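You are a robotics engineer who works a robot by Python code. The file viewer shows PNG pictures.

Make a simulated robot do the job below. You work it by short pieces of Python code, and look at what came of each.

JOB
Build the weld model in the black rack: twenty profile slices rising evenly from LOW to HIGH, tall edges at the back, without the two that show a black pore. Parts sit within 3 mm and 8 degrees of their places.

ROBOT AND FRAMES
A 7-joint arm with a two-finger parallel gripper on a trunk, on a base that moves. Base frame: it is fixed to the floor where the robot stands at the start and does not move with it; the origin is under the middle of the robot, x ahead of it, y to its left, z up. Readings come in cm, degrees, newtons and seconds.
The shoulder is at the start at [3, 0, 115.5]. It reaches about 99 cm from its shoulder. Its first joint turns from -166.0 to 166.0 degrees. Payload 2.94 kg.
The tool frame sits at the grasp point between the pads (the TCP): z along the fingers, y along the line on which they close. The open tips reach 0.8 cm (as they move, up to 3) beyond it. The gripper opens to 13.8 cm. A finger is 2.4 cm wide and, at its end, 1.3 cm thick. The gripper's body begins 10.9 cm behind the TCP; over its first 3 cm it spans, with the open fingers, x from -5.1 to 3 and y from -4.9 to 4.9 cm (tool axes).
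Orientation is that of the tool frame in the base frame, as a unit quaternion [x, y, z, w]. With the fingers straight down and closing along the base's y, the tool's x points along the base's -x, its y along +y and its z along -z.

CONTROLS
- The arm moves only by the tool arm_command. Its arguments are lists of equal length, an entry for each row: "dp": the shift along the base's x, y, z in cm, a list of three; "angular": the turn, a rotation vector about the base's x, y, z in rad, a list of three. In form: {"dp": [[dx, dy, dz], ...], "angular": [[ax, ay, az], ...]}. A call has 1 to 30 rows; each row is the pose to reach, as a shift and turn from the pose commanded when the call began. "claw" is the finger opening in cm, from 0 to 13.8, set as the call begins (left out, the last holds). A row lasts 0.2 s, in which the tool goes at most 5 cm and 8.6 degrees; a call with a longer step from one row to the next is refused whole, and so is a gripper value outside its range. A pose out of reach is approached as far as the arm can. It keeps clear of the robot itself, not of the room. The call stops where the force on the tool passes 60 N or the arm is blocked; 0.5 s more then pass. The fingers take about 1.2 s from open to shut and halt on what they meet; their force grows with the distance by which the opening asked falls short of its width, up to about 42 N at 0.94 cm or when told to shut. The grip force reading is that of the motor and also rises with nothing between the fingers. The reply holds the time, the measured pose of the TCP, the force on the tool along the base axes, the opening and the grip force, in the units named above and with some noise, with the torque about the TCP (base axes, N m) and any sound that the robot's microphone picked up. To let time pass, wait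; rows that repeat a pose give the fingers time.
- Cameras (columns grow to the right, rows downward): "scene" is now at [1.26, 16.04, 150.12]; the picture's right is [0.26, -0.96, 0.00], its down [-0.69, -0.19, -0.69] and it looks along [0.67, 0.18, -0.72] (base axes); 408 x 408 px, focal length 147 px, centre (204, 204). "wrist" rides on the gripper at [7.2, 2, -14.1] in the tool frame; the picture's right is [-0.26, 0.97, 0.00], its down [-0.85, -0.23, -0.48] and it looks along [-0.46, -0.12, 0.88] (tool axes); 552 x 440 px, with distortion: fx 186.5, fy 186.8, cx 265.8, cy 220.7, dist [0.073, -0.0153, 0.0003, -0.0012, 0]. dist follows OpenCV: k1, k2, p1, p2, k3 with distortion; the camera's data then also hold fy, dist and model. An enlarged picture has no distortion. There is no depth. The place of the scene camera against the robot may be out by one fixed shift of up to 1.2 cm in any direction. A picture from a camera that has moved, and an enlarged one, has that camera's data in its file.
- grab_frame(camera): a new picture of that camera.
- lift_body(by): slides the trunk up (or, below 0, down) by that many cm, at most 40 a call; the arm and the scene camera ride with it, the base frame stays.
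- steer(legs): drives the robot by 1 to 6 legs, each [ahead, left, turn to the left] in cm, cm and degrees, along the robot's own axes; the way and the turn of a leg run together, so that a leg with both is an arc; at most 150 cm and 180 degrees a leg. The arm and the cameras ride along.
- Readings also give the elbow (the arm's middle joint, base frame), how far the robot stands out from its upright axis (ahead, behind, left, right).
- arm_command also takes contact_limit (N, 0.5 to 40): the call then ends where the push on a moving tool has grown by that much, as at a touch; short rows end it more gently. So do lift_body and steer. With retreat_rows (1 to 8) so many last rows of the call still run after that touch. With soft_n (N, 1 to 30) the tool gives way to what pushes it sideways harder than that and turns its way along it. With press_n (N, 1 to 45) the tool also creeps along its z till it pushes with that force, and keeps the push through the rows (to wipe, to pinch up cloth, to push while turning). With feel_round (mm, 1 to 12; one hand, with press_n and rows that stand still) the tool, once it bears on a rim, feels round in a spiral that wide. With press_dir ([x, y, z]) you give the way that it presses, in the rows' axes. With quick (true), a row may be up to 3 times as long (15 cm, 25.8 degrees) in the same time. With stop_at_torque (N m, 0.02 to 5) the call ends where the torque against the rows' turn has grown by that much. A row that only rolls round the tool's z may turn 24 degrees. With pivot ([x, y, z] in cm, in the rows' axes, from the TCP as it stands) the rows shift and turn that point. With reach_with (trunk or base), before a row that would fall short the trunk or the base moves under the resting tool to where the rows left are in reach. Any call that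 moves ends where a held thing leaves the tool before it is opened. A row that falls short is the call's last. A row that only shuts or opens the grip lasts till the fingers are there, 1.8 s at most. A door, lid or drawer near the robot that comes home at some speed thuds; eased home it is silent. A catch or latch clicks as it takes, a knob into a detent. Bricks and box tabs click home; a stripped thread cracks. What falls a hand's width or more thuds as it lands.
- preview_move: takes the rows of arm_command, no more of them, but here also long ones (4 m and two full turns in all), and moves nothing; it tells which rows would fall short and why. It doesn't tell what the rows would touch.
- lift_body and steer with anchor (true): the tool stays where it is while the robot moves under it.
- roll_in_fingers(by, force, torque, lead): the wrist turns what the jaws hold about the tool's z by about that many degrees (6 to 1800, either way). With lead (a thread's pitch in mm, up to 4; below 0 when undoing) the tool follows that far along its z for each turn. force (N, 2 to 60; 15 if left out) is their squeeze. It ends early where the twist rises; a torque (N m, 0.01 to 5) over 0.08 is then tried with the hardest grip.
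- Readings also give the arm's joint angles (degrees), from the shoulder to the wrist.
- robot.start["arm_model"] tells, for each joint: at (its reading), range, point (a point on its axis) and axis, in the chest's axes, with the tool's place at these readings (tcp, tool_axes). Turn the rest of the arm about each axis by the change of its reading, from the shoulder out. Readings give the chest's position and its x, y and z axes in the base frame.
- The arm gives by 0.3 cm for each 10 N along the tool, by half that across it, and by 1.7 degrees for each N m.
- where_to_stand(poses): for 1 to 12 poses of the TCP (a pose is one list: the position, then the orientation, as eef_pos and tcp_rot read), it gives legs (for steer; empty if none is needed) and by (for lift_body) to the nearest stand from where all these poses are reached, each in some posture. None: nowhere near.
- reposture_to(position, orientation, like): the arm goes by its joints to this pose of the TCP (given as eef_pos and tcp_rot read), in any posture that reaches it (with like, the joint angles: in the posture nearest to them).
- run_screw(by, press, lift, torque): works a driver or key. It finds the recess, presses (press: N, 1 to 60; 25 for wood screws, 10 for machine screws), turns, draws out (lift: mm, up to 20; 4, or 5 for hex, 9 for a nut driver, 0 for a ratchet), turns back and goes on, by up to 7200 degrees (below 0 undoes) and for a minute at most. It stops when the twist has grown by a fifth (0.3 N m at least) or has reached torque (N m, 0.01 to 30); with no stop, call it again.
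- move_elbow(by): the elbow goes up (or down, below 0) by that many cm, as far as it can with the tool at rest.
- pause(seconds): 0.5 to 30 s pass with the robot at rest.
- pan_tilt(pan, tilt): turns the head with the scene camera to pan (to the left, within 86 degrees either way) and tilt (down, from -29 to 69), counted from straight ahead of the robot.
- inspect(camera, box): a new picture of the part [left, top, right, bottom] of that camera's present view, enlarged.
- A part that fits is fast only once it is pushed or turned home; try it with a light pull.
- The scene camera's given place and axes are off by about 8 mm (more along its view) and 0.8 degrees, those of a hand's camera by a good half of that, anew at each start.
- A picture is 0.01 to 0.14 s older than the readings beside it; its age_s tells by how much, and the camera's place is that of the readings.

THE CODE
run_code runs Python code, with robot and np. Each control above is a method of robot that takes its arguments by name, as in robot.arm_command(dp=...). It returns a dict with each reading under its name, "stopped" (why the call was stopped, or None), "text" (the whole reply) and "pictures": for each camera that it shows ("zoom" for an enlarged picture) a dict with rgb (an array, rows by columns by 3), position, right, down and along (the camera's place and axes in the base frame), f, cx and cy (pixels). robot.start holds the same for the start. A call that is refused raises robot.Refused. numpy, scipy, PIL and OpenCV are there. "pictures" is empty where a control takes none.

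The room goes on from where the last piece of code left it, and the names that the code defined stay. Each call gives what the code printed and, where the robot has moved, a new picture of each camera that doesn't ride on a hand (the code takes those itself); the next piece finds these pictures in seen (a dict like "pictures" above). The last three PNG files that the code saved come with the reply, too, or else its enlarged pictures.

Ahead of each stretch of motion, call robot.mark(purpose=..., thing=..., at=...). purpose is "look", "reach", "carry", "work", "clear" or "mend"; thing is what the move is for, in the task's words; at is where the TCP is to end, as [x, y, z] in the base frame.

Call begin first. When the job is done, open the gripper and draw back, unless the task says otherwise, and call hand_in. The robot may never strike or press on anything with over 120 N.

Request:
begin()

```text
The code runs in /workdir/runs/start0.
clock: 0.0
eef_pos: [42.72, 2.99, 116.88]
tcp_rot: [0.0, 1.0, 0.0, -0.001]
ft_force: [0.8, -0.9, -0.5]
torque: [0.01, 0.0, 0.0]
gripper_width: 13.8
finger_force: 0.1
joint angles: [12.5, 3.4, 17.4, 104.0, -1.1, 72.8, 5.2]
elbow: [8.58, -0.24, 151.16]
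trunk travel left (down, up): [-37.5, 7.9]
robot x, y, heading: [-0.09, 0.03, 0.0]
stands out: [47.9, 28.3, 28.3, 28.3]
chest position: [-0.07, 0.06, 115.52]
chest axes: [[1.0, 0.0, 0.0], [0.0, 1.0, 0.0], [0.0, 0.0, 1.0]]
head pan, tilt: [15.3, 46.0]
at 0 s; pictures: scene
```

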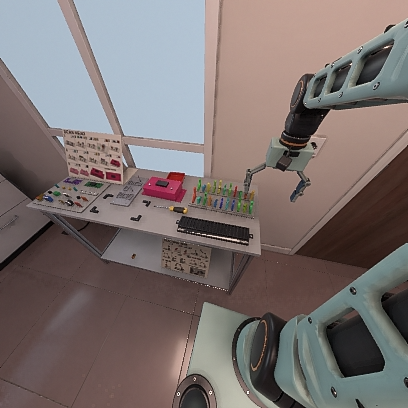

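```python
print(robot.start.keys())
print(robot.start["arm_model"])
from PIL import Image
def save(p,name):
    Image.fromarray(np.asarray(p['rgb']).astype(np.uint8)).save(name)
r=robot.inspect(camera="scene",box=[170,165,270,265])
print(r['text'])
z=r['pictures']['zoom']; print({k:v for k,v in z.items() if k!='rgb'}, z['rgb'].shape)
save(z,'a.png')
r=robot.inspect(camera="scene",box=[20,115,170,265])
save(r['pictures']['zoom'],'b.png')
r=robot.grab_frame(camera="wrist")
print({k:v for k,v in r['pictures']['wrist'].items() if k!='rgb'})
save(r['pictures']['wrist'],'c.png')
```

```text
dict_keys(['stopped', 'text', 'clock', 'eef_pos', 'tcp_rot', 'ft_force', 'torque', 'gripper_width', 'finger_force', 'joint angles', 'elbow', 'trunk travel left (down, up)', 'robot x, y, heading', 'stands out', 'chest position', 'chest axes', 'head pan, tilt', 'pictures', 'arm_model'])
{'at': [12.47, 3.38, 17.39, 103.96, -1.06, 72.83, 5.21], 'range': [[-164.0, 164.0], [-84.0, 118.0], [-147.0, 147.0], [2.0, 147.0], [-164.0, 164.0], [-115.0, 115.0], [-172.0, 172.0]], 'point': [[3.0, 0.0, -14.0], [3.0, 0.0, 0.0], [3.62, -0.14, 10.78], [8.48, -0.16, 35.74], [20.14, 0.84, 35.7], [42.79, 2.9, 28.67], [42.79, 2.9, 21.67]], 'axis': [[0.0, 0.0, -1.0], [0.2159, 0.9764, 0.0], [0.0576, -0.0127, 0.9983], [-0.0853, 0.9962, 0.0176], [0.9514, 0.0867, -0.2954], [-0.0908, 0.9959, 0.0], [-0.0001, 0.0, -1.0]], 'slides': [False, False, False, False, False, False, False], 'tcp': [42.79, 2.9, 1.47], 'tool_axes': [[-1.0, 0.0, 0.0001], [0.0, 1.0, 0.0], [-0.0001, 0.0, -1.0]]}
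4.08 times; it has an f, cx and cy of its own
{'position': array([  1.26,  16.04, 150.12]), 'right': array([ 0.264 , -0.9645,  0.    ]), 'down': array([-0.694 , -0.19  , -0.6944]), 'along': array([ 0.6698,  0.1834, -0.7196]), 'f': 598.5, 'cx': 138.7, 'cy': 159.1, 'age_s': 0.031} (408, 408, 3)
{'position': array([ 35.52,   4.87, 131.02]), 'right': array([0.2612, 0.9653, 0.001 ]), 'down': array([ 0.8491, -0.2303,  0.4754]), 'along': array([ 0.4592, -0.1232, -0.8797]), 'f': 186.5, 'cx': 265.8, 'cy': 220.7, 'fy': 186.8, 'dist': array([ 0.073 , -0.0153,  0.0003, -0.0012,  0.    ]), 'model': 'radial', 'age_s': 0.025}
at 0 s; pictures: a.png, b.png, c.png
```

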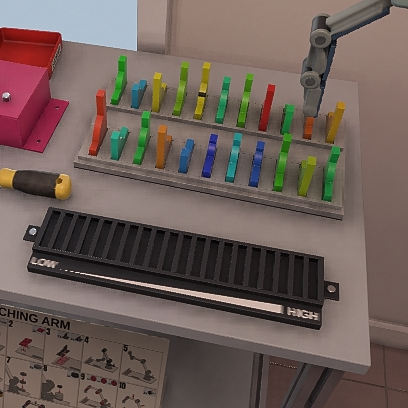

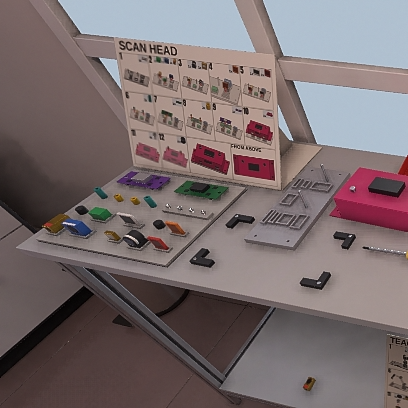

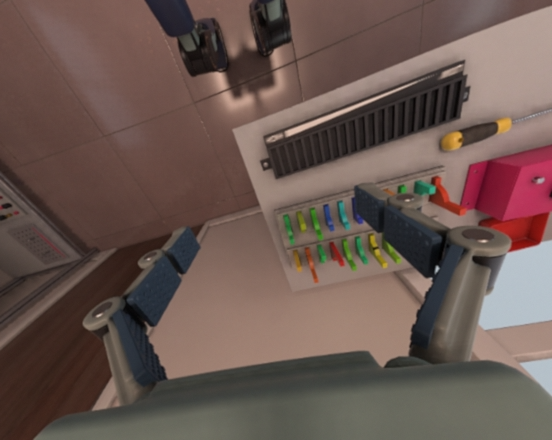

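```python
def zoom(cam,box,name=None,scale=1):
    r=robot.inspect(camera=cam,box=box)
    z=r['pictures']['zoom']
    if name:
        im=Image.fromarray(np.asarray(z['rgb']).astype(np.uint8))
        if scale!=1: im=im.resize((int(im.width*scale),int(im.height*scale)),Image.LANCZOS)
        im.save(name)
    return z
z1=zoom('scene',[186,170,258,242],'a.png',2.5)
z2=zoom('wrist',[265,165,385,285],'b.png',2)
z3=zoom('wrist',[250,45,480,200],'c.png',2)
for z in (z1,z2,z3): print({k:v for k,v in z.items() if k!='rgb'}, z['rgb'].shape)
```

```text
{'position': array([  1.26,  16.04, 150.12]), 'right': array([ 0.264 , -0.9645,  0.    ]), 'down': array([-0.694 , -0.19  , -0.6944]), 'along': array([ 0.6698,  0.1834, -0.7196]), 'f': 831.2, 'cx': 102.0, 'cy': 192.7, 'age_s': 0.031} (408, 408, 3)
{'position': array([ 35.52,   4.87, 131.02]), 'right': array([0.2612, 0.9653, 0.001 ]), 'down': array([ 0.8491, -0.2303,  0.4754]), 'along': array([ 0.4592, -0.1232, -0.8797]), 'f': 694.4, 'cx': 60.6, 'cy': 205.8, 'age_s': 0.025} (443, 552, 3)
{'position': array([ 35.52,   4.87, 131.02]), 'right': array([0.2612, 0.9653, 0.001 ]), 'down': array([ 0.8491, -0.2303,  0.4754]), 'along': array([ 0.4592, -0.1232, -0.8797]), 'f': 473.1, 'cx': 39.9, 'cy': 458.3, 'age_s': 0.025} (443, 552, 3)
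at 0 s; pictures: a.png, b.png, c.png
```

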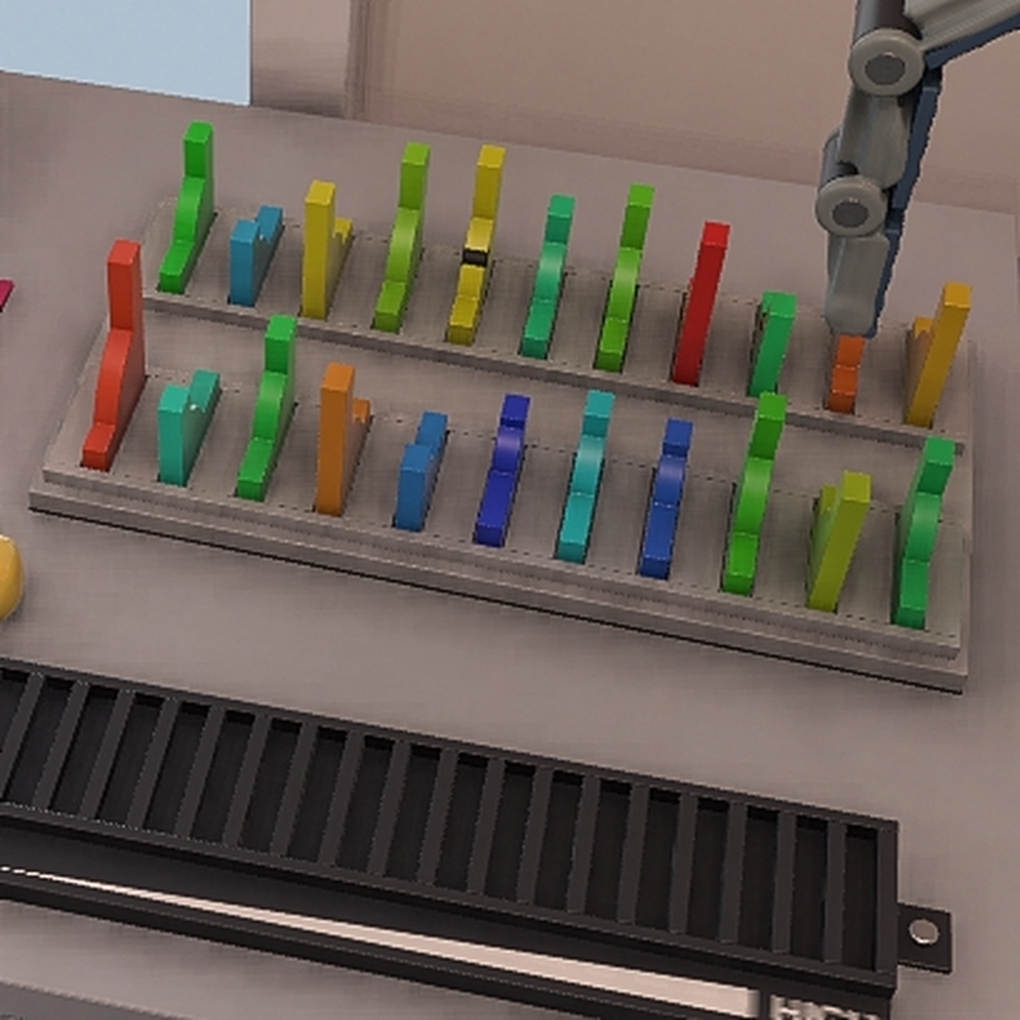

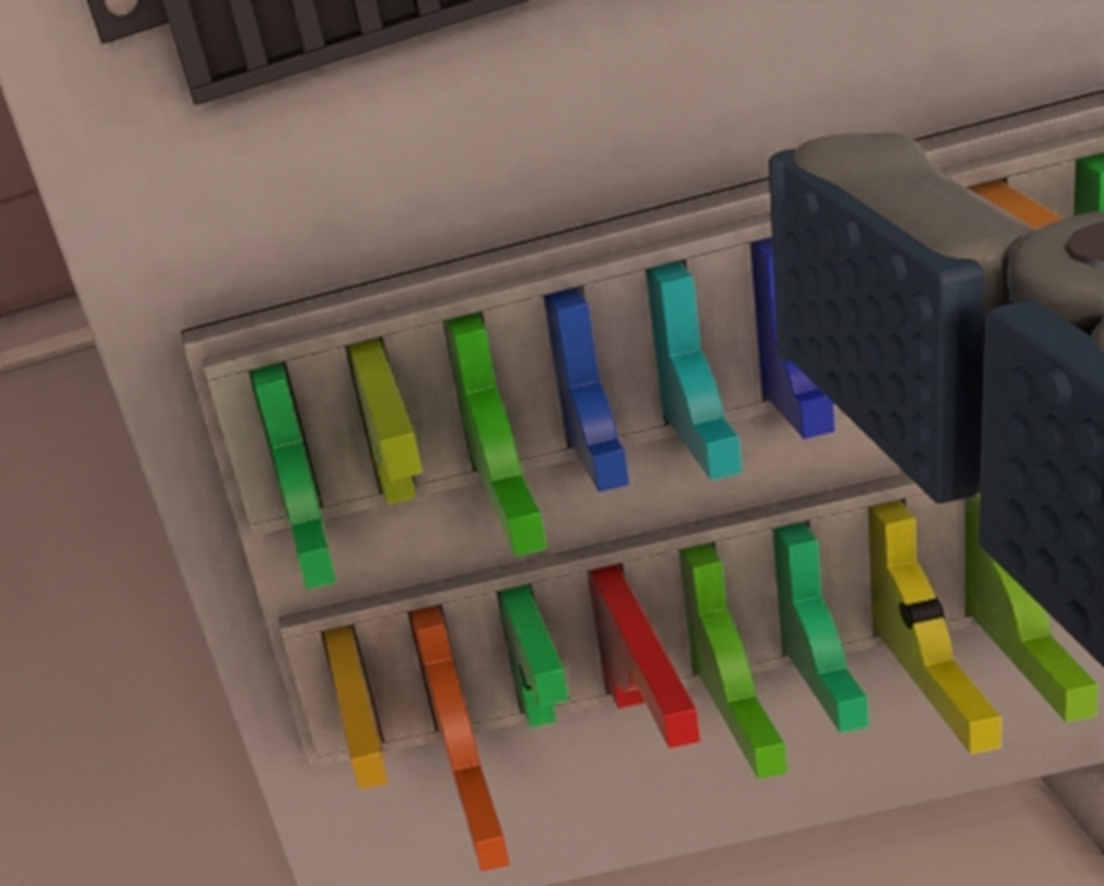

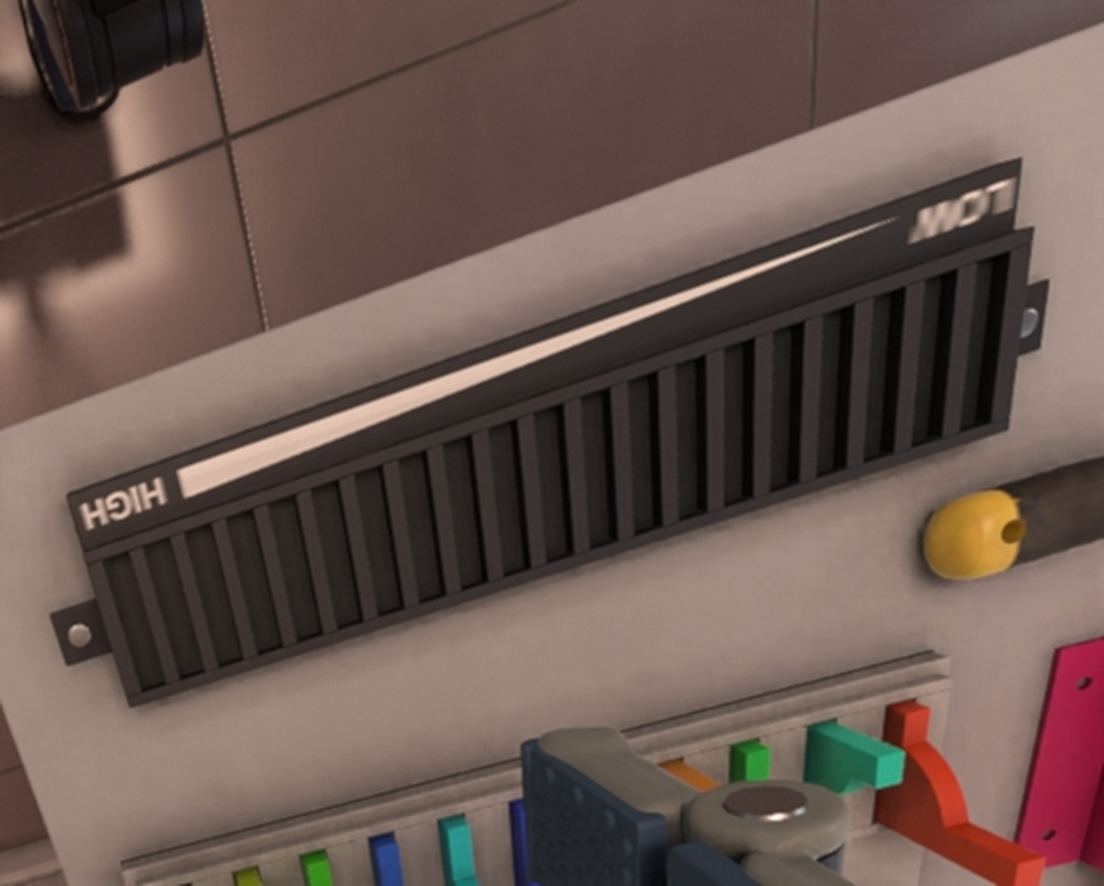

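```python
import cv2
def ray(z,u,v):
    if 'dist' in z and z.get('dist') is not None:
        K=np.array([[z['f'],0,z['cx']],[0,z['fy'],z['cy']],[0,0,1]])
        x,y=cv2.undistortPoints(np.array([[[u,v]]],float),K,np.array(z['dist'],float)).ravel()
    else:
        x=(u-z['cx'])/z['f']; y=(v-z['cy'])/z['f']
    d=x*np.array(z['right'])+y*np.array(z['down'])+np.array(z['along'])
    return np.array(z['position'],float), d/np.linalg.norm(d)
def tri(rays):
    A=np.zeros((3,3));b=np.zeros(3)
    for o,d in rays:
        M=np.eye(3)-np.outer(d,d);A+=M;b+=M@o
    p=np.linalg.solve(A,b)
    return p,[np.linalg.norm((np.eye(3)-np.outer(d,d))@(p-o)) for o,d in rays]
def onz(z,u,v,h):
    o,d=ray(z,u,v); return o+d*(h-o[2])/d[2]
def proj(z,P):
    P=np.atleast_2d(P)-np.array(z['position'])
    x=P@np.array(z['right']);y=P@np.array(z['down']);w=P@np.array(z['along'])
    return np.c_[z['cx']+z['f']*x/w,z['cy']+z['f']*y/w]
np.set_printoptions(precision=2,suppress=True)
pairs={'screwHIGH':((924,931),z3,(79,634)),'rack back HIGH':((897,820),z3,(131,706)),'rack front HIGH':((895,988),z3,(86,553)),
'tray front right':((965,678),z2,(184,332)),'green F11 top':((940,447),z2,(318,568)),'F9 top':((772,400),z2,(528,534)),'B8 top':((717,230),z2,(681,728)),'F8 top':((680,428),z2,(610,471)),'F6 top':((516,402),z2,(817,420)),'F1 top':((125,247),z3,(1027,868)),'B5 top':((491,153),z2,(985,733)),'F11 toe':((911,605),z2,(270,380))}
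for k,(a,zz,b) in pairs.items():
    p,e=tri([ray(z1,a[0]/2.5,a[1]/2.5),ray(zz,b[0]/2,b[1]/2)])
    print(k,p,np.round(e,2))
```

```text
screwHIGH [44.42  3.25 87.75] [0.75 0.75]
rack back HIGH [47.88  4.7  88.99] [0.7 0.7]
rack front HIGH [41.02  4.41 89.11] [0.68 0.68]
tray front right [55.67  2.44 88.3 ] [0.73 0.73]
green F11 top [63.67  4.81 92.23] [0.6 0.6]
F9 top [63.64 11.62 93.03] [0.52 0.52]
B8 top [71.58 15.16 94.75] [0.35 0.35]
F8 top [63.37 14.94 90.9 ] [0.49 0.49]
F6 top [63.21 21.71 90.82] [0.42 0.42]
F1 top [61.76 37.89 96.61] [0.41 0.41]
B5 top [75.17 25.44 94.11] [0.29 0.29]
F11 toe [57.69  4.85 89.43] [0.71 0.71]
at 0 s; pictures: none, as the robot has not moved
```

```python
z4=zoom('scene',[130,210,290,370],'a.png',2.5)
z5=zoom('scene',[170,195,260,285],'b.png',2.5)
z6=zoom('wrist',[130,0,350,180],'c.png',2)
```

```text
at 0 s; pictures: a.png, b.png, c.png
```

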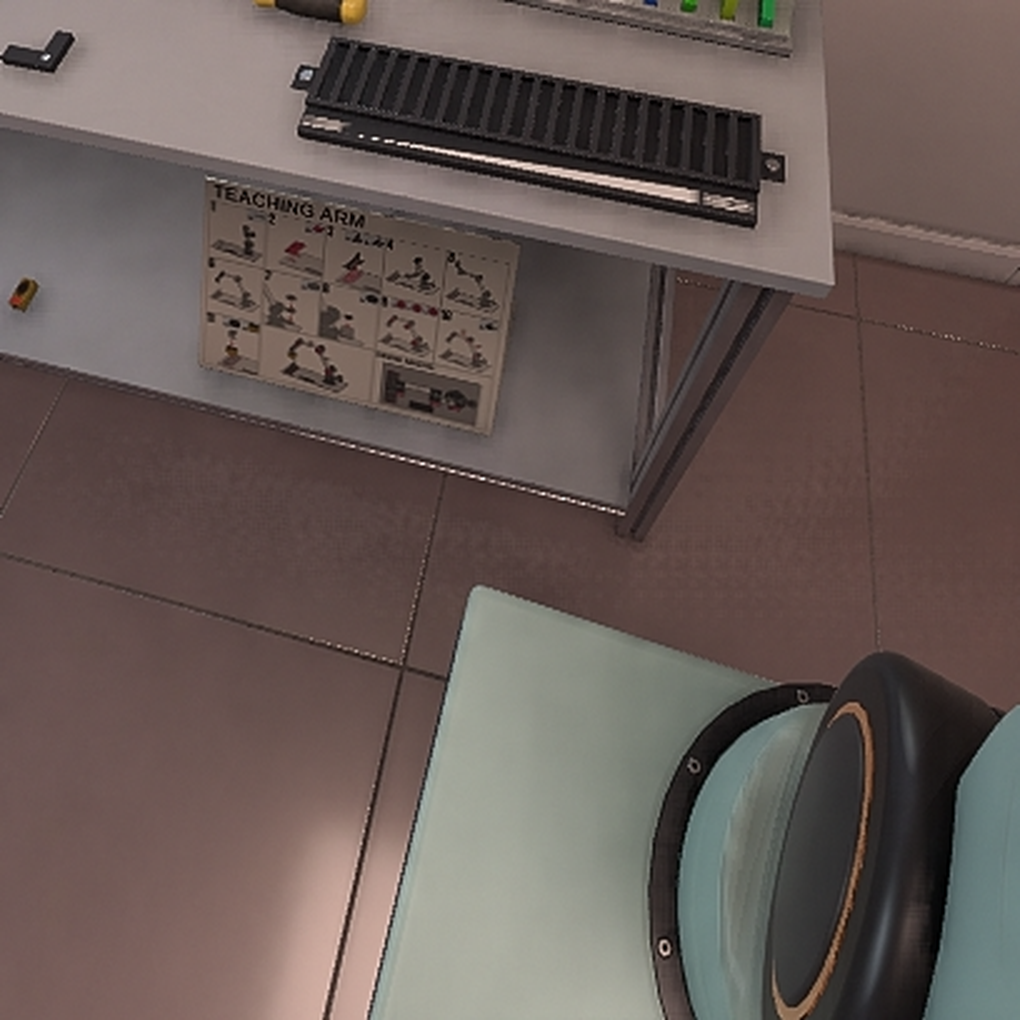

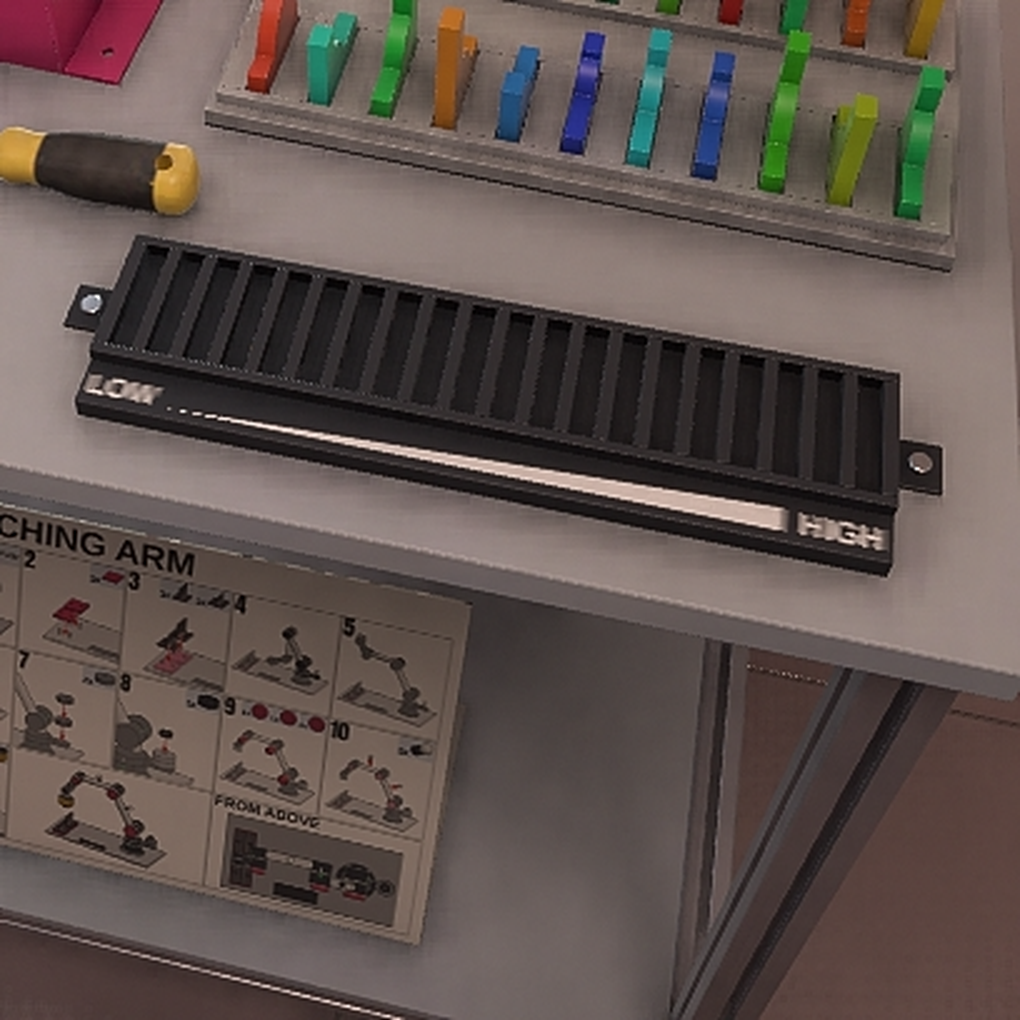

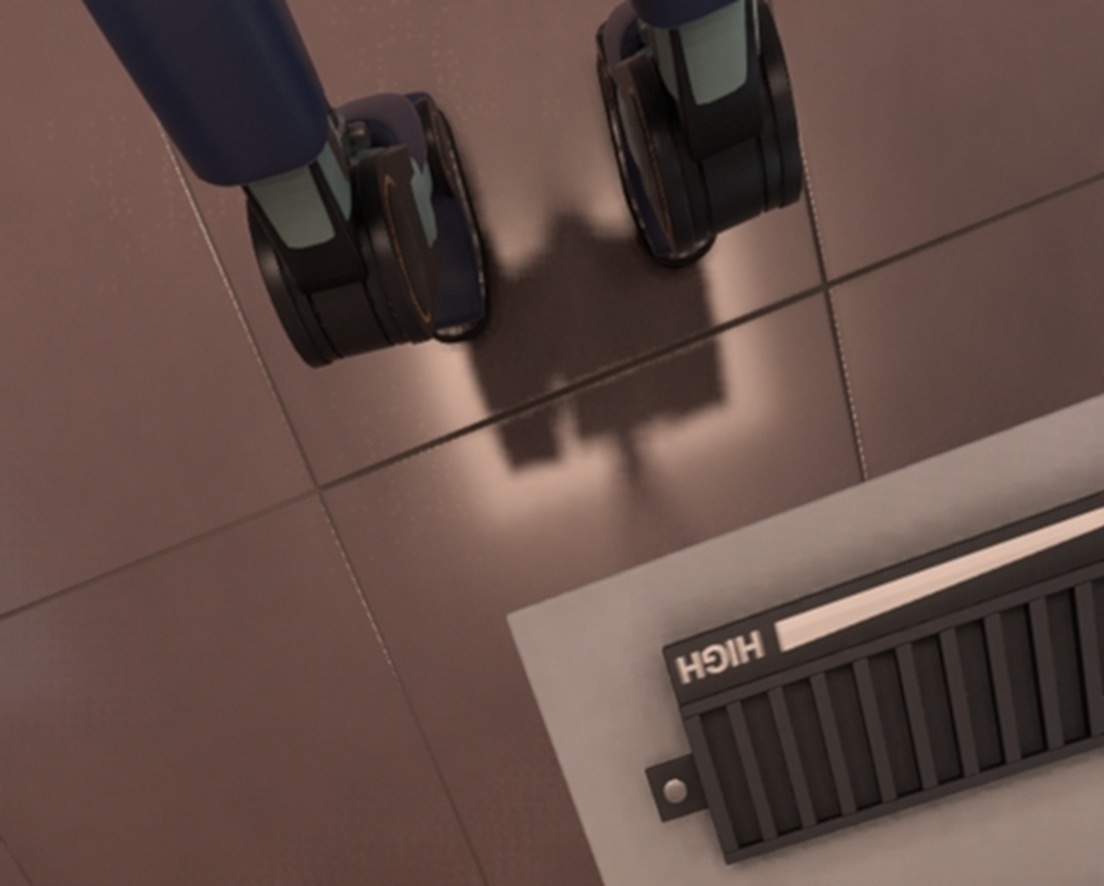

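```python
print('table corner',tri([ray(z4,835/2.5,285/2.5),ray(z6,508/2,614/2)]))
print('table edge',onz(z4,0,113/2.5,87.3),onz(z4,835/2.5,285/2.5,87.3))
print('leg foot',onz(z4,635/2.5,538/2.5,0))
for k,(a,b) in {'rack back LOW':((138,237),(1008,427)),'rack front LOW':((90,350),(1032,229)),'rack back HIGH':((900,373),(131,706)),'rack front HIGH':((897,500),(86,553)),'screwLOW':((91,303),(1028,322))}.items():
    print(k,tri([ray(z5,a[0]/2.5,a[1]/2.5),ray(z3,b[0]/2,b[1]/2)]), onz(z5,a[0]/2.5,a[1]/2.5,89),onz(z3,b[0]/2,b[1]/2,89))
q=[0,1,0,0]
P=[[76,39,90],[76,4,90],[44,39,90],[44,4,90],[76,39,103],[76,4,103],[44,39,103],[44,4,103]]
r=robot.where_to_stand(poses=[p+q for p in P]); print(r['text'])
```

```text
table corner (array([35.86, -1.45, 87.63]), [np.float64(0.7490270726722793), np.float64(0.7490270726722813)])
table edge [33.31 64.31 87.3 ] [36.12 -0.78 87.3 ]
leg foot [38.97  2.69  0.  ]
rack back LOW (array([45.97, 40.19, 89.29]), [np.float64(0.3073155119870627), np.float64(0.30731551198707785)]) [46.49 40.57 89.  ] [45.83 40.1  89.  ]
rack front LOW (array([39.29, 39.82, 89.36]), [np.float64(0.35092243938164003), np.float64(0.350922439381663)]) [39.82 40.27 89.  ] [39.12 39.73 89.  ]
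rack back HIGH (array([47.87,  4.67, 89.  ]), [np.float64(0.679673854492274), np.float64(0.679673854492268)]) [48.11  5.31 89.  ] [47.64  4.03 89.  ]
rack front HIGH (array([40.96,  4.48, 89.67]), [np.float64(0.7424927034621072), np.float64(0.7424927034621057)]) [41.62  5.07 89.  ] [40.84  3.75 89.  ]
screwLOW (array([42.56, 41.3 , 88.1 ]), [np.float64(0.3443390499220958), np.float64(0.3443390499220945)]) [42.27 41.23 89.  ] [42.21 40.16 89.  ]
legs: None
by: None
at 0 s; pictures: scene
```

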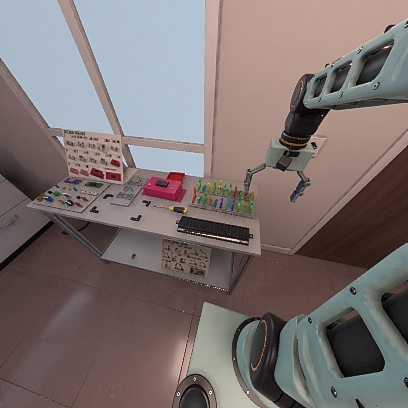

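```python
import pickle,os,time
def rawray(cam0,u,v):
    # normalised coords of raw pixel
    if cam0.get('dist') is not None:
        K=np.array([[cam0['f'],0,cam0['cx']],[0,cam0['fy'],cam0['cy']],[0,0,1]])
        return cv2.undistortPoints(np.array([[[u,v]]],float),K,np.array(cam0['dist'],float)).ravel()
    return np.array([(u-cam0['cx'])/cam0['f'],(v-cam0['cy'])/cam0['f']])
def mosaic(cam,box,mag=6,reps=1):
    base=robot.grab_frame(camera=cam)['pictures'][cam]
    H,W=base['rgb'].shape[:2]
    F=base['f']*mag
    l,t,r_,b=box
    cs=np.array([rawray(base,u,v) for u in np.linspace(l,r_,5) for v in np.linspace(t,b,5)])
    lo=cs.min(0);hi=cs.max(0)
    w,h=np.ceil((hi-lo)*F).astype(int)
    cx,cy=-lo*F
    acc=np.zeros((h,w,3),np.float32);wt=np.zeros((h,w),np.float32)
    tw,th=W/mag,H/mag
    nx=max(1,int(np.ceil((r_-l-tw)/(tw*0.85)))+1);ny=max(1,int(np.ceil((b-t-th)/(th*0.85)))+1)
    poses=[]
    for x0 in (np.linspace(l,r_-tw,nx) if nx>1 else [(l+r_-tw)/2]):
        for y0 in (np.linspace(t,b-th,ny) if ny>1 else [(t+b-th)/2]):
            x0=min(max(x0,0),W-tw);y0=min(max(y0,0),H-th)
            for _ in range(reps):
                z=robot.inspect(camera=cam,box=[int(round(x0)),int(round(y0)),int(round(x0+tw)),int(round(y0+th))])['pictures']['zoom']
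                s=F/z['f']
                M=np.array([[s,0,cx-s*z['cx']],[0,s,cy-s*z['cy']]])
                im=np.asarray(z['rgb']).astype(np.float32)
                hh,ww=im.shape[:2]
                m=np.minimum.outer(np.minimum(np.arange(hh),np.arange(hh)[::-1]),np.minimum(np.arange(ww),np.arange(ww)[::-1])).astype(np.float32)
                m=np.clip((m-1)/25,0,1)
                mw=cv2.warpAffine(m,M,(w,h),flags=cv2.INTER_LINEAR)
                acc+=cv2.warpAffine(im,M,(w,h),flags=cv2.INTER_CUBIC,borderMode=cv2.BORDER_REPLICATE)*mw[...,None];wt+=mw
                poses.append(np.r_[z['position'],z['right'],z['down'],z['along']])
    poses=np.array(poses)
    p=poses.mean(0)
    return dict(rgb=np.clip(acc/np.maximum(wt,1e-6)[...,None],0,255).astype(np.uint8),f=F,cx=cx,cy=cy,position=p[:3],right=p[3:6],down=p[6:9],along=p[9:12],spread=poses.std(0),cam=cam)
def crop(z,box,name,scale=2,gamma=1.0,grid=0):
    l,t,r_,b=[int(round(x)) for x in box]
    l=max(l,0);t=max(t,0)
    im=np.asarray(z['rgb'])[t:b,l:r_].astype(np.float32)
    im=(255*(im/255)**gamma).astype(np.uint8)
    im=cv2.resize(im,None,fx=scale,fy=scale,interpolation=cv2.INTER_CUBIC)
    if grid:
        for x in range((l//grid+1)*grid,r_,grid):
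            X=int((x-l+0.5)*scale);cv2.line(im,(X,0),(X,12),(255,255,0),1);cv2.putText(im,str(x),(X+2,22),0,0.4,(255,255,0),1)
        for y in range((t//grid+1)*grid,b,grid):
            Y=int((y-t+0.5)*scale);cv2.line(im,(0,Y),(12,Y),(255,255,0),1);cv2.putText(im,str(y),(14,Y+4),0,0.4,(255,255,0),1)
    Image.fromarray(im).save(name)
t0=time.time()
S0=mosaic('scene',[165,168,268,258],reps=2)
W0=mosaic('wrist',[250,50,480,295])
print(time.time()-t0,S0['rgb'].shape,W0['rgb'].shape,S0['spread'],W0['spread'])
save(S0,'a.png');save(W0,'b.png')
F0=mosaic('wrist',[60,160,530,400],mag=3); save(F0,'c.png')
print(robot.grab_frame(camera='wrist')['text'])
```

```text
15.719934701919556 (540, 618, 3) (1417, 1307, 3) [0. 0. 0. 0. 0. 0. 0. 0. 0. 0. 0. 0.] [0. 0. 0. 0. 0. 0. 0. 0. 0. 0. 0. 0.]
taken
at 0 s; pictures: a.png, b.png, c.png
```

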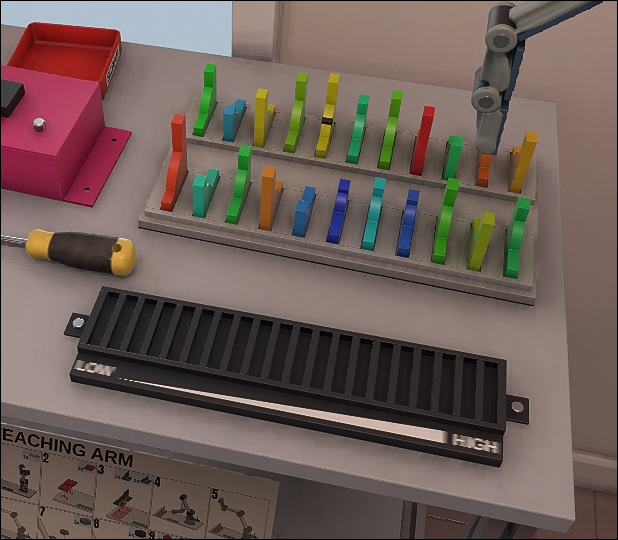

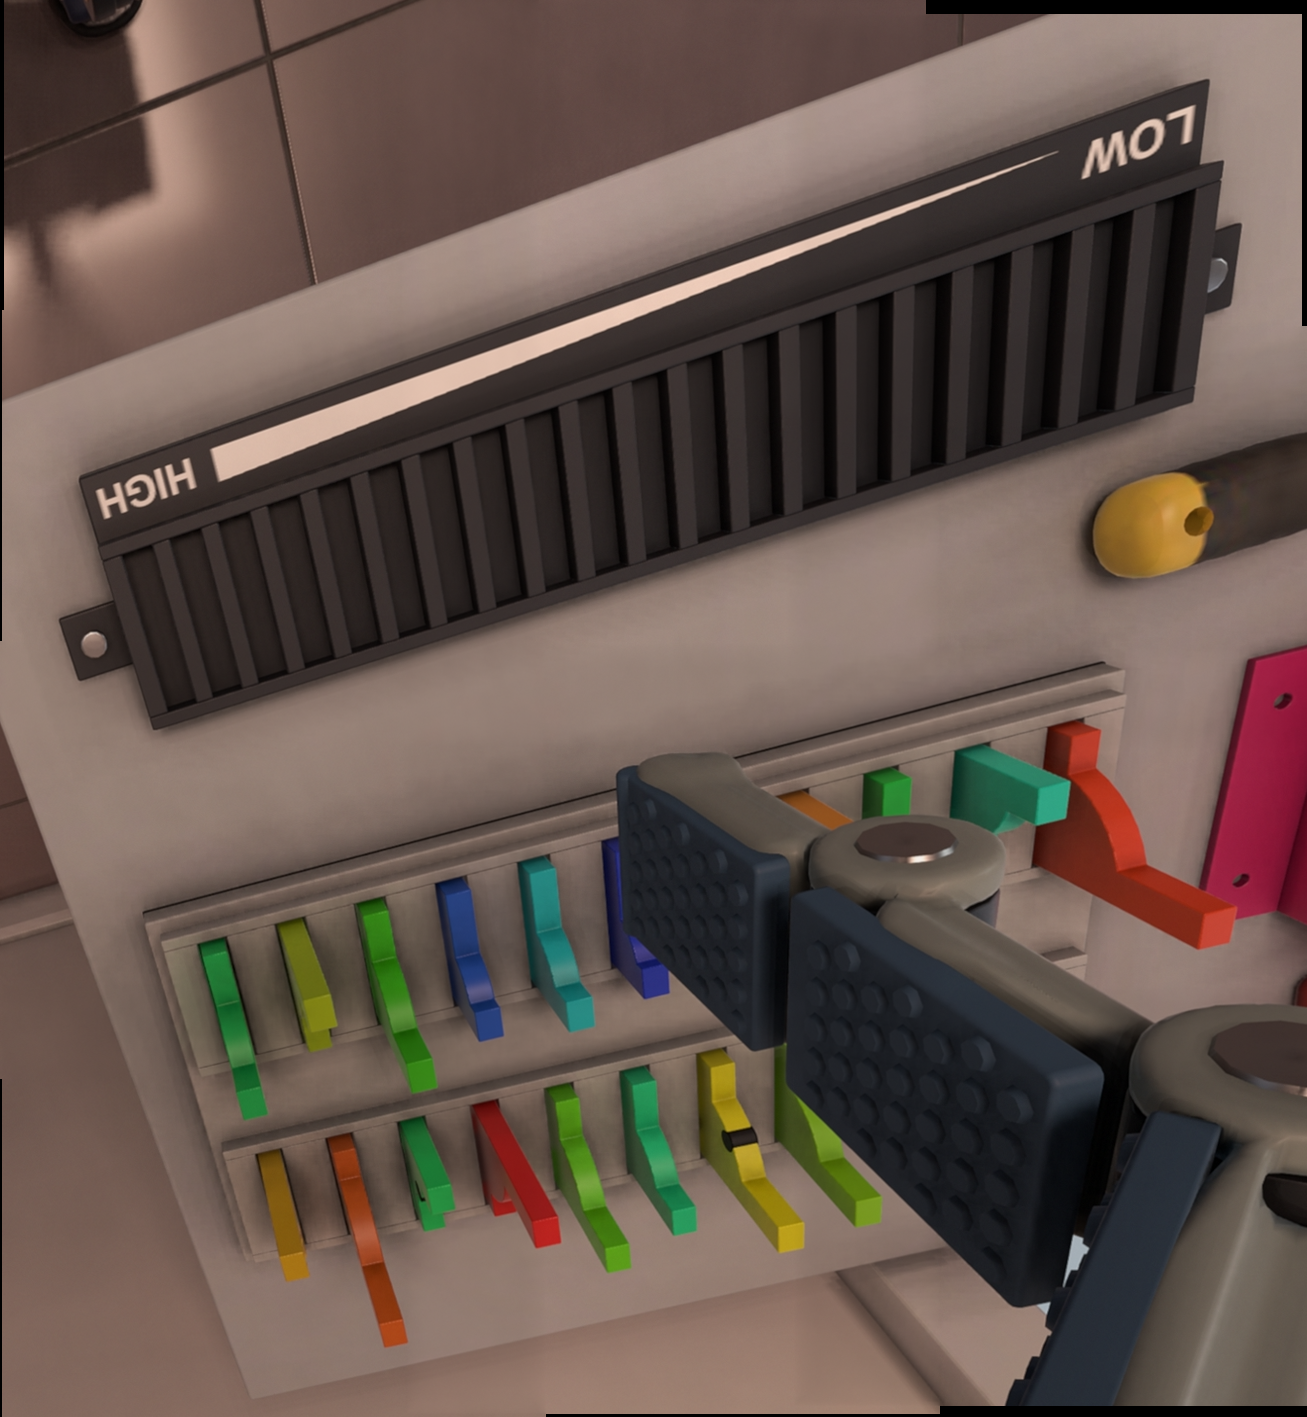

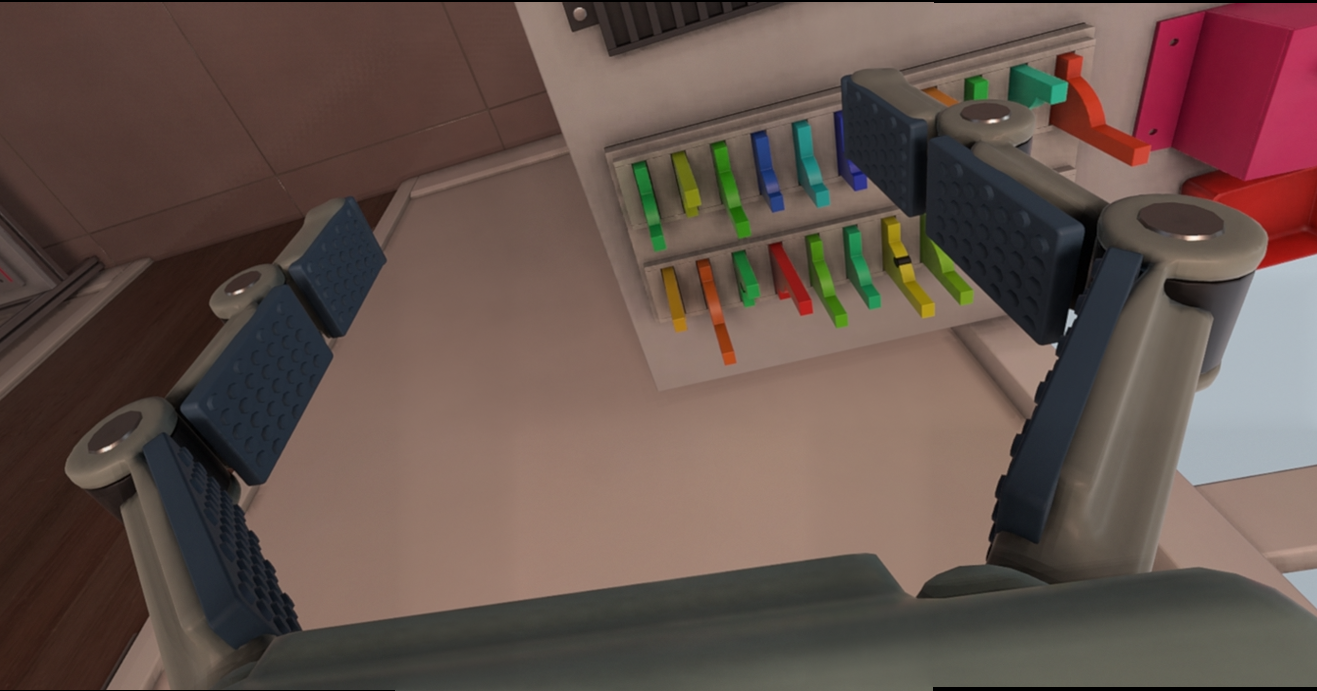

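```python
def rect(z,origin,ex,ey,size,res=0.02):
    # image of plane: pixel (i,j) -> origin+ex*j*res+ey*i*res
    w,h=int(size[0]/res),int(size[1]/res)
    J,I=np.meshgrid(np.arange(w),np.arange(h))
    P=np.array(origin,float)+J[...,None]*res*np.array(ex,float)+I[...,None]*res*np.array(ey,float)
    uv=proj(z,P.reshape(-1,3)).reshape(h,w,2).astype(np.float32)
    return cv2.remap(np.asarray(z['rgb']),uv[...,0],uv[...,1],cv2.INTER_CUBIC)
def show(im,name,gamma=1.0,step=None):
    im=(255*(im.astype(np.float32)/255)**gamma).astype(np.uint8).copy()
    if step:
        for x in range(0,im.shape[1],step): cv2.line(im,(x,0),(x,10),(255,255,0),1)
        for y in range(0,im.shape[0],step): cv2.line(im,(0,y),(10,y),(255,255,0),1)
    Image.fromarray(im).save(name)
show(rect(W0,[50,43,89],[0,-1,0],[-1,0,0],(42,14),0.025),'a.png',0.6,40)
crop(W0,[930,680,1290,1000],'b.png',3,grid=50)
crop(W0,[140,820,900,1380],'c.png',2,grid=50)
```

```text
at 0 s; pictures: a.png, b.png, c.png
```

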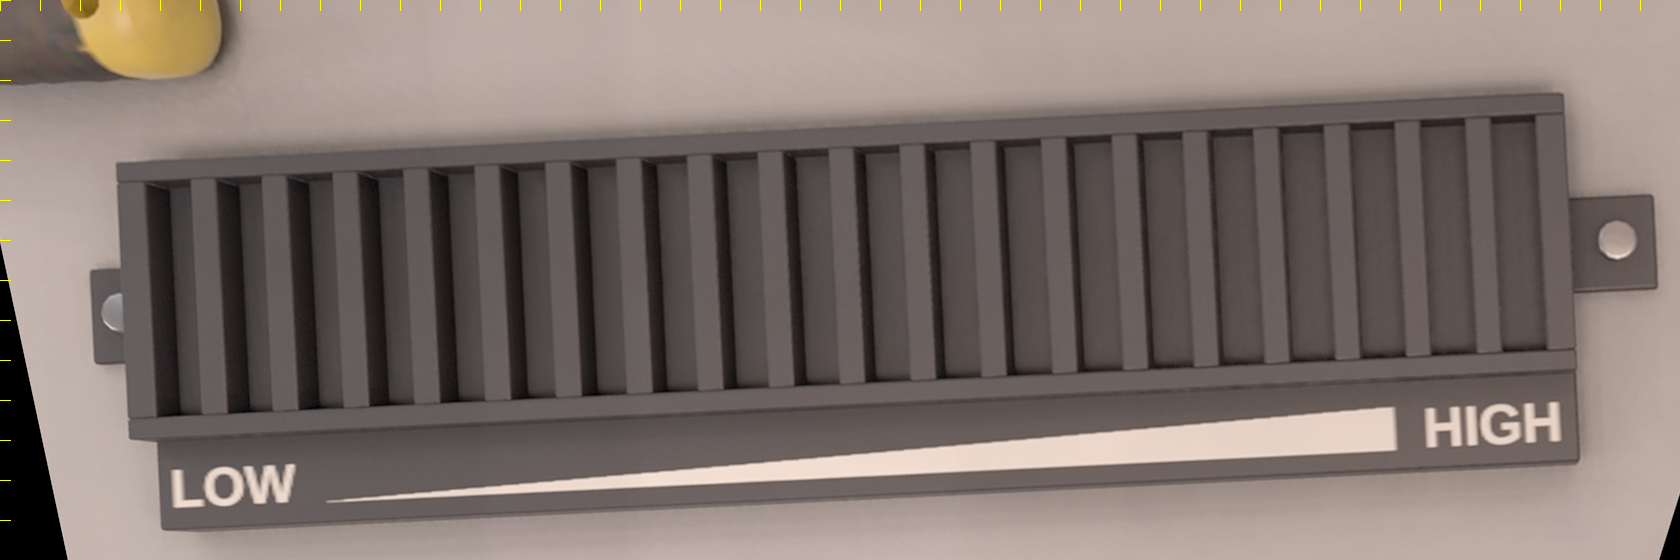

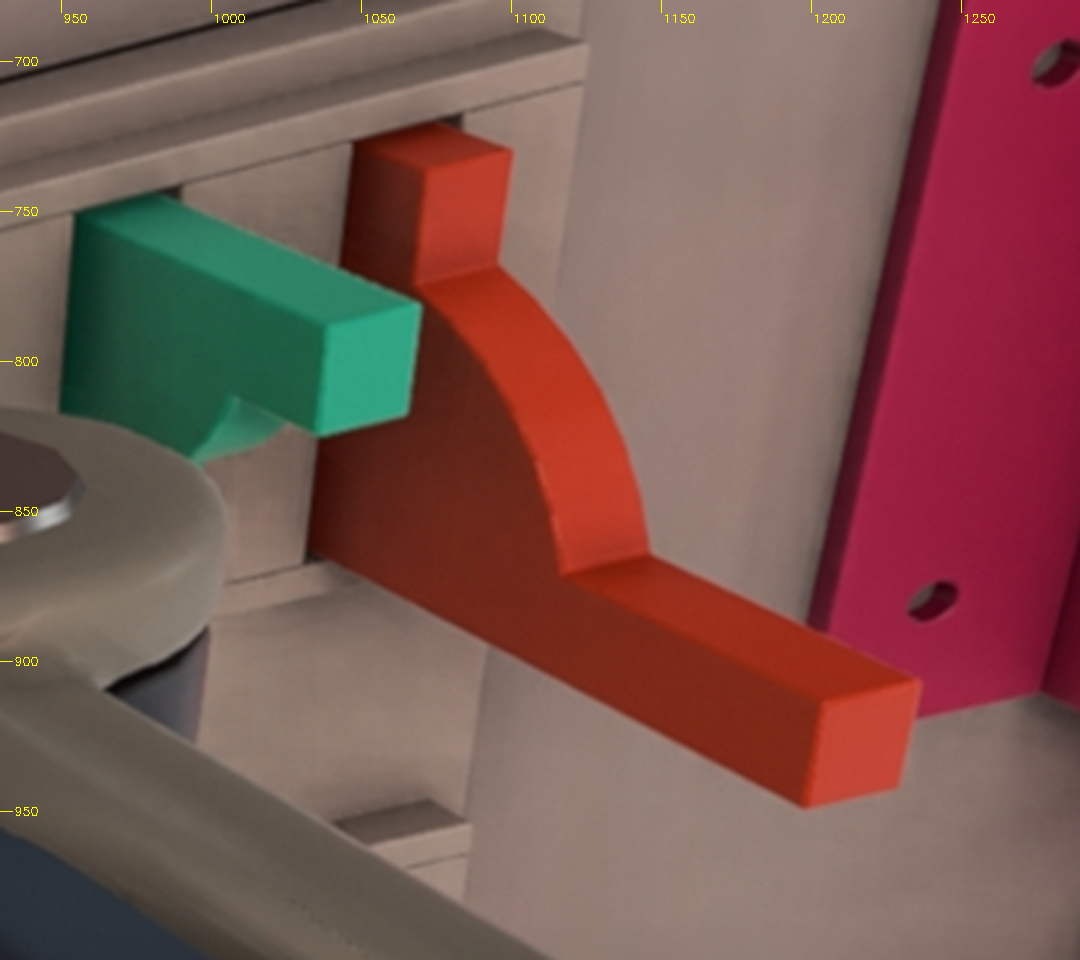

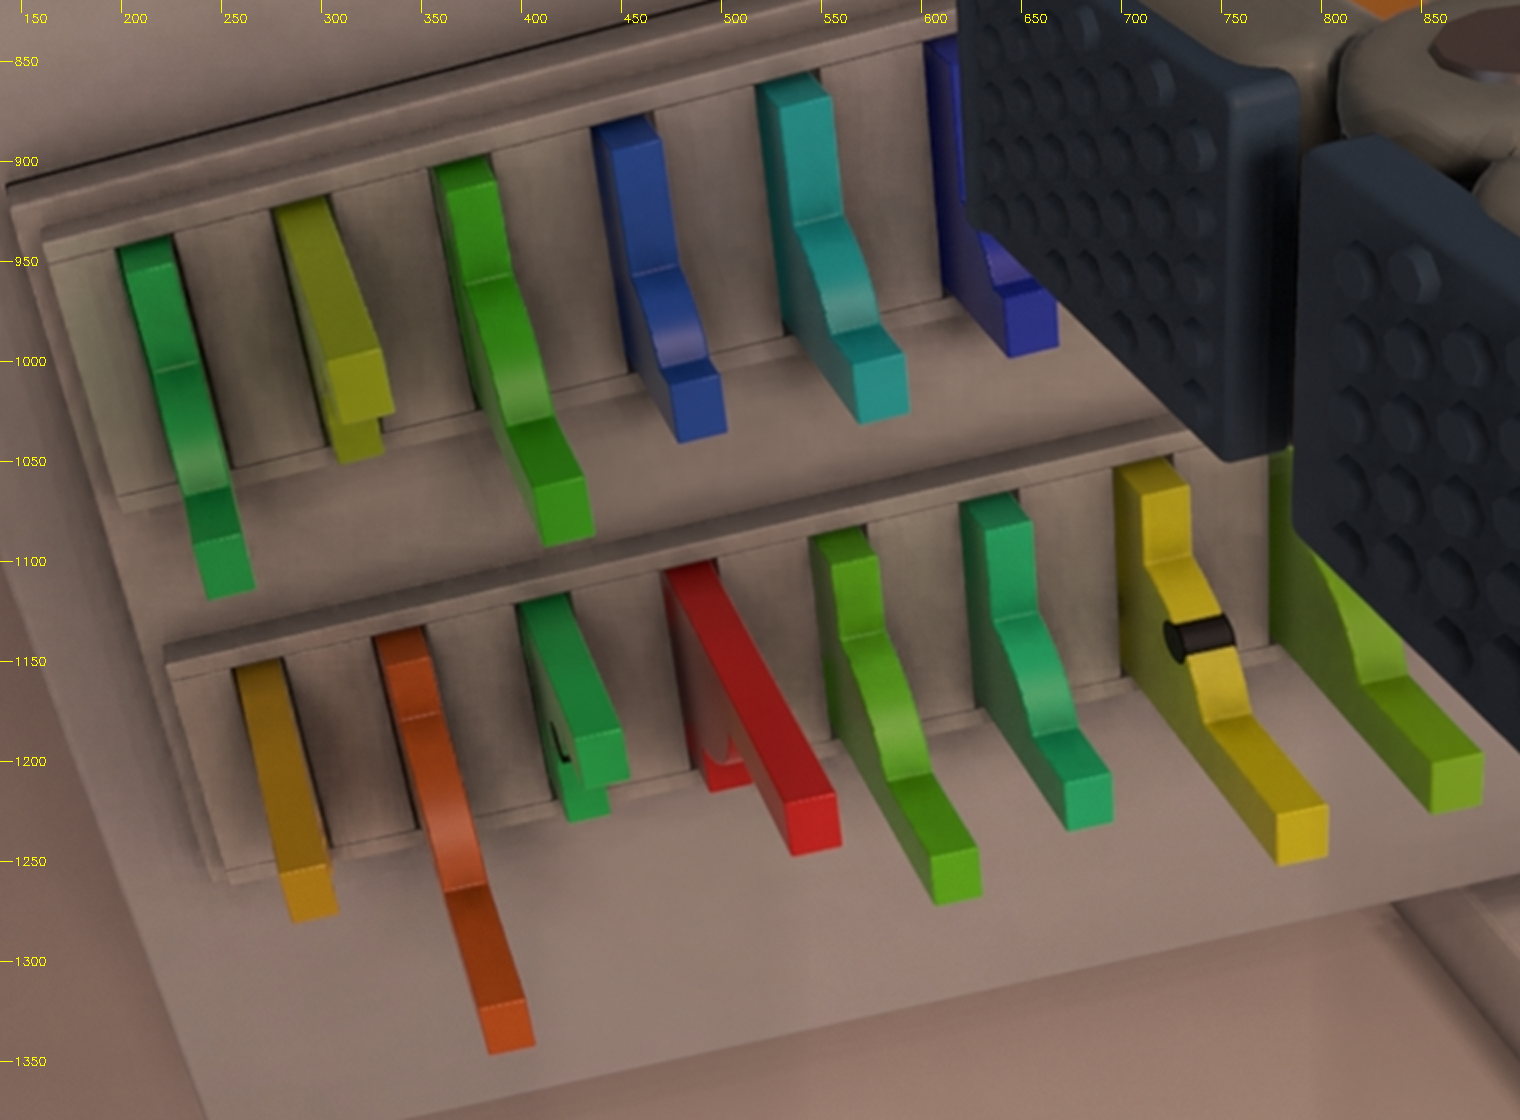

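```python
show(rect(W0,[80,44,88.4],[0,-1,0],[-1,0,0],(44,28),0.03),'a.png',0.8,100)
def c2(x,y,l=930,t=680,s=3): return ((x+0.5)/s-0.5+l,(y+0.5)/s-0.5+t)
A=onz(W0,*c2(354,143),88.4);B=onz(W0,*c2(308,553),88.4);print(A,B,np.linalg.norm(A-B))
ex=(B-A)/np.linalg.norm(B-A)
show(rect(W0,A-ex*1+np.array([0,0,10]),ex,[0,0,-1],(8,11),0.0125),'b.png',0.7,80)
```

```text
[56.81 37.34 88.4 ] [62.75 37.47 88.4 ] 5.938650109617396
at 0 s; pictures: a.png, b.png
```

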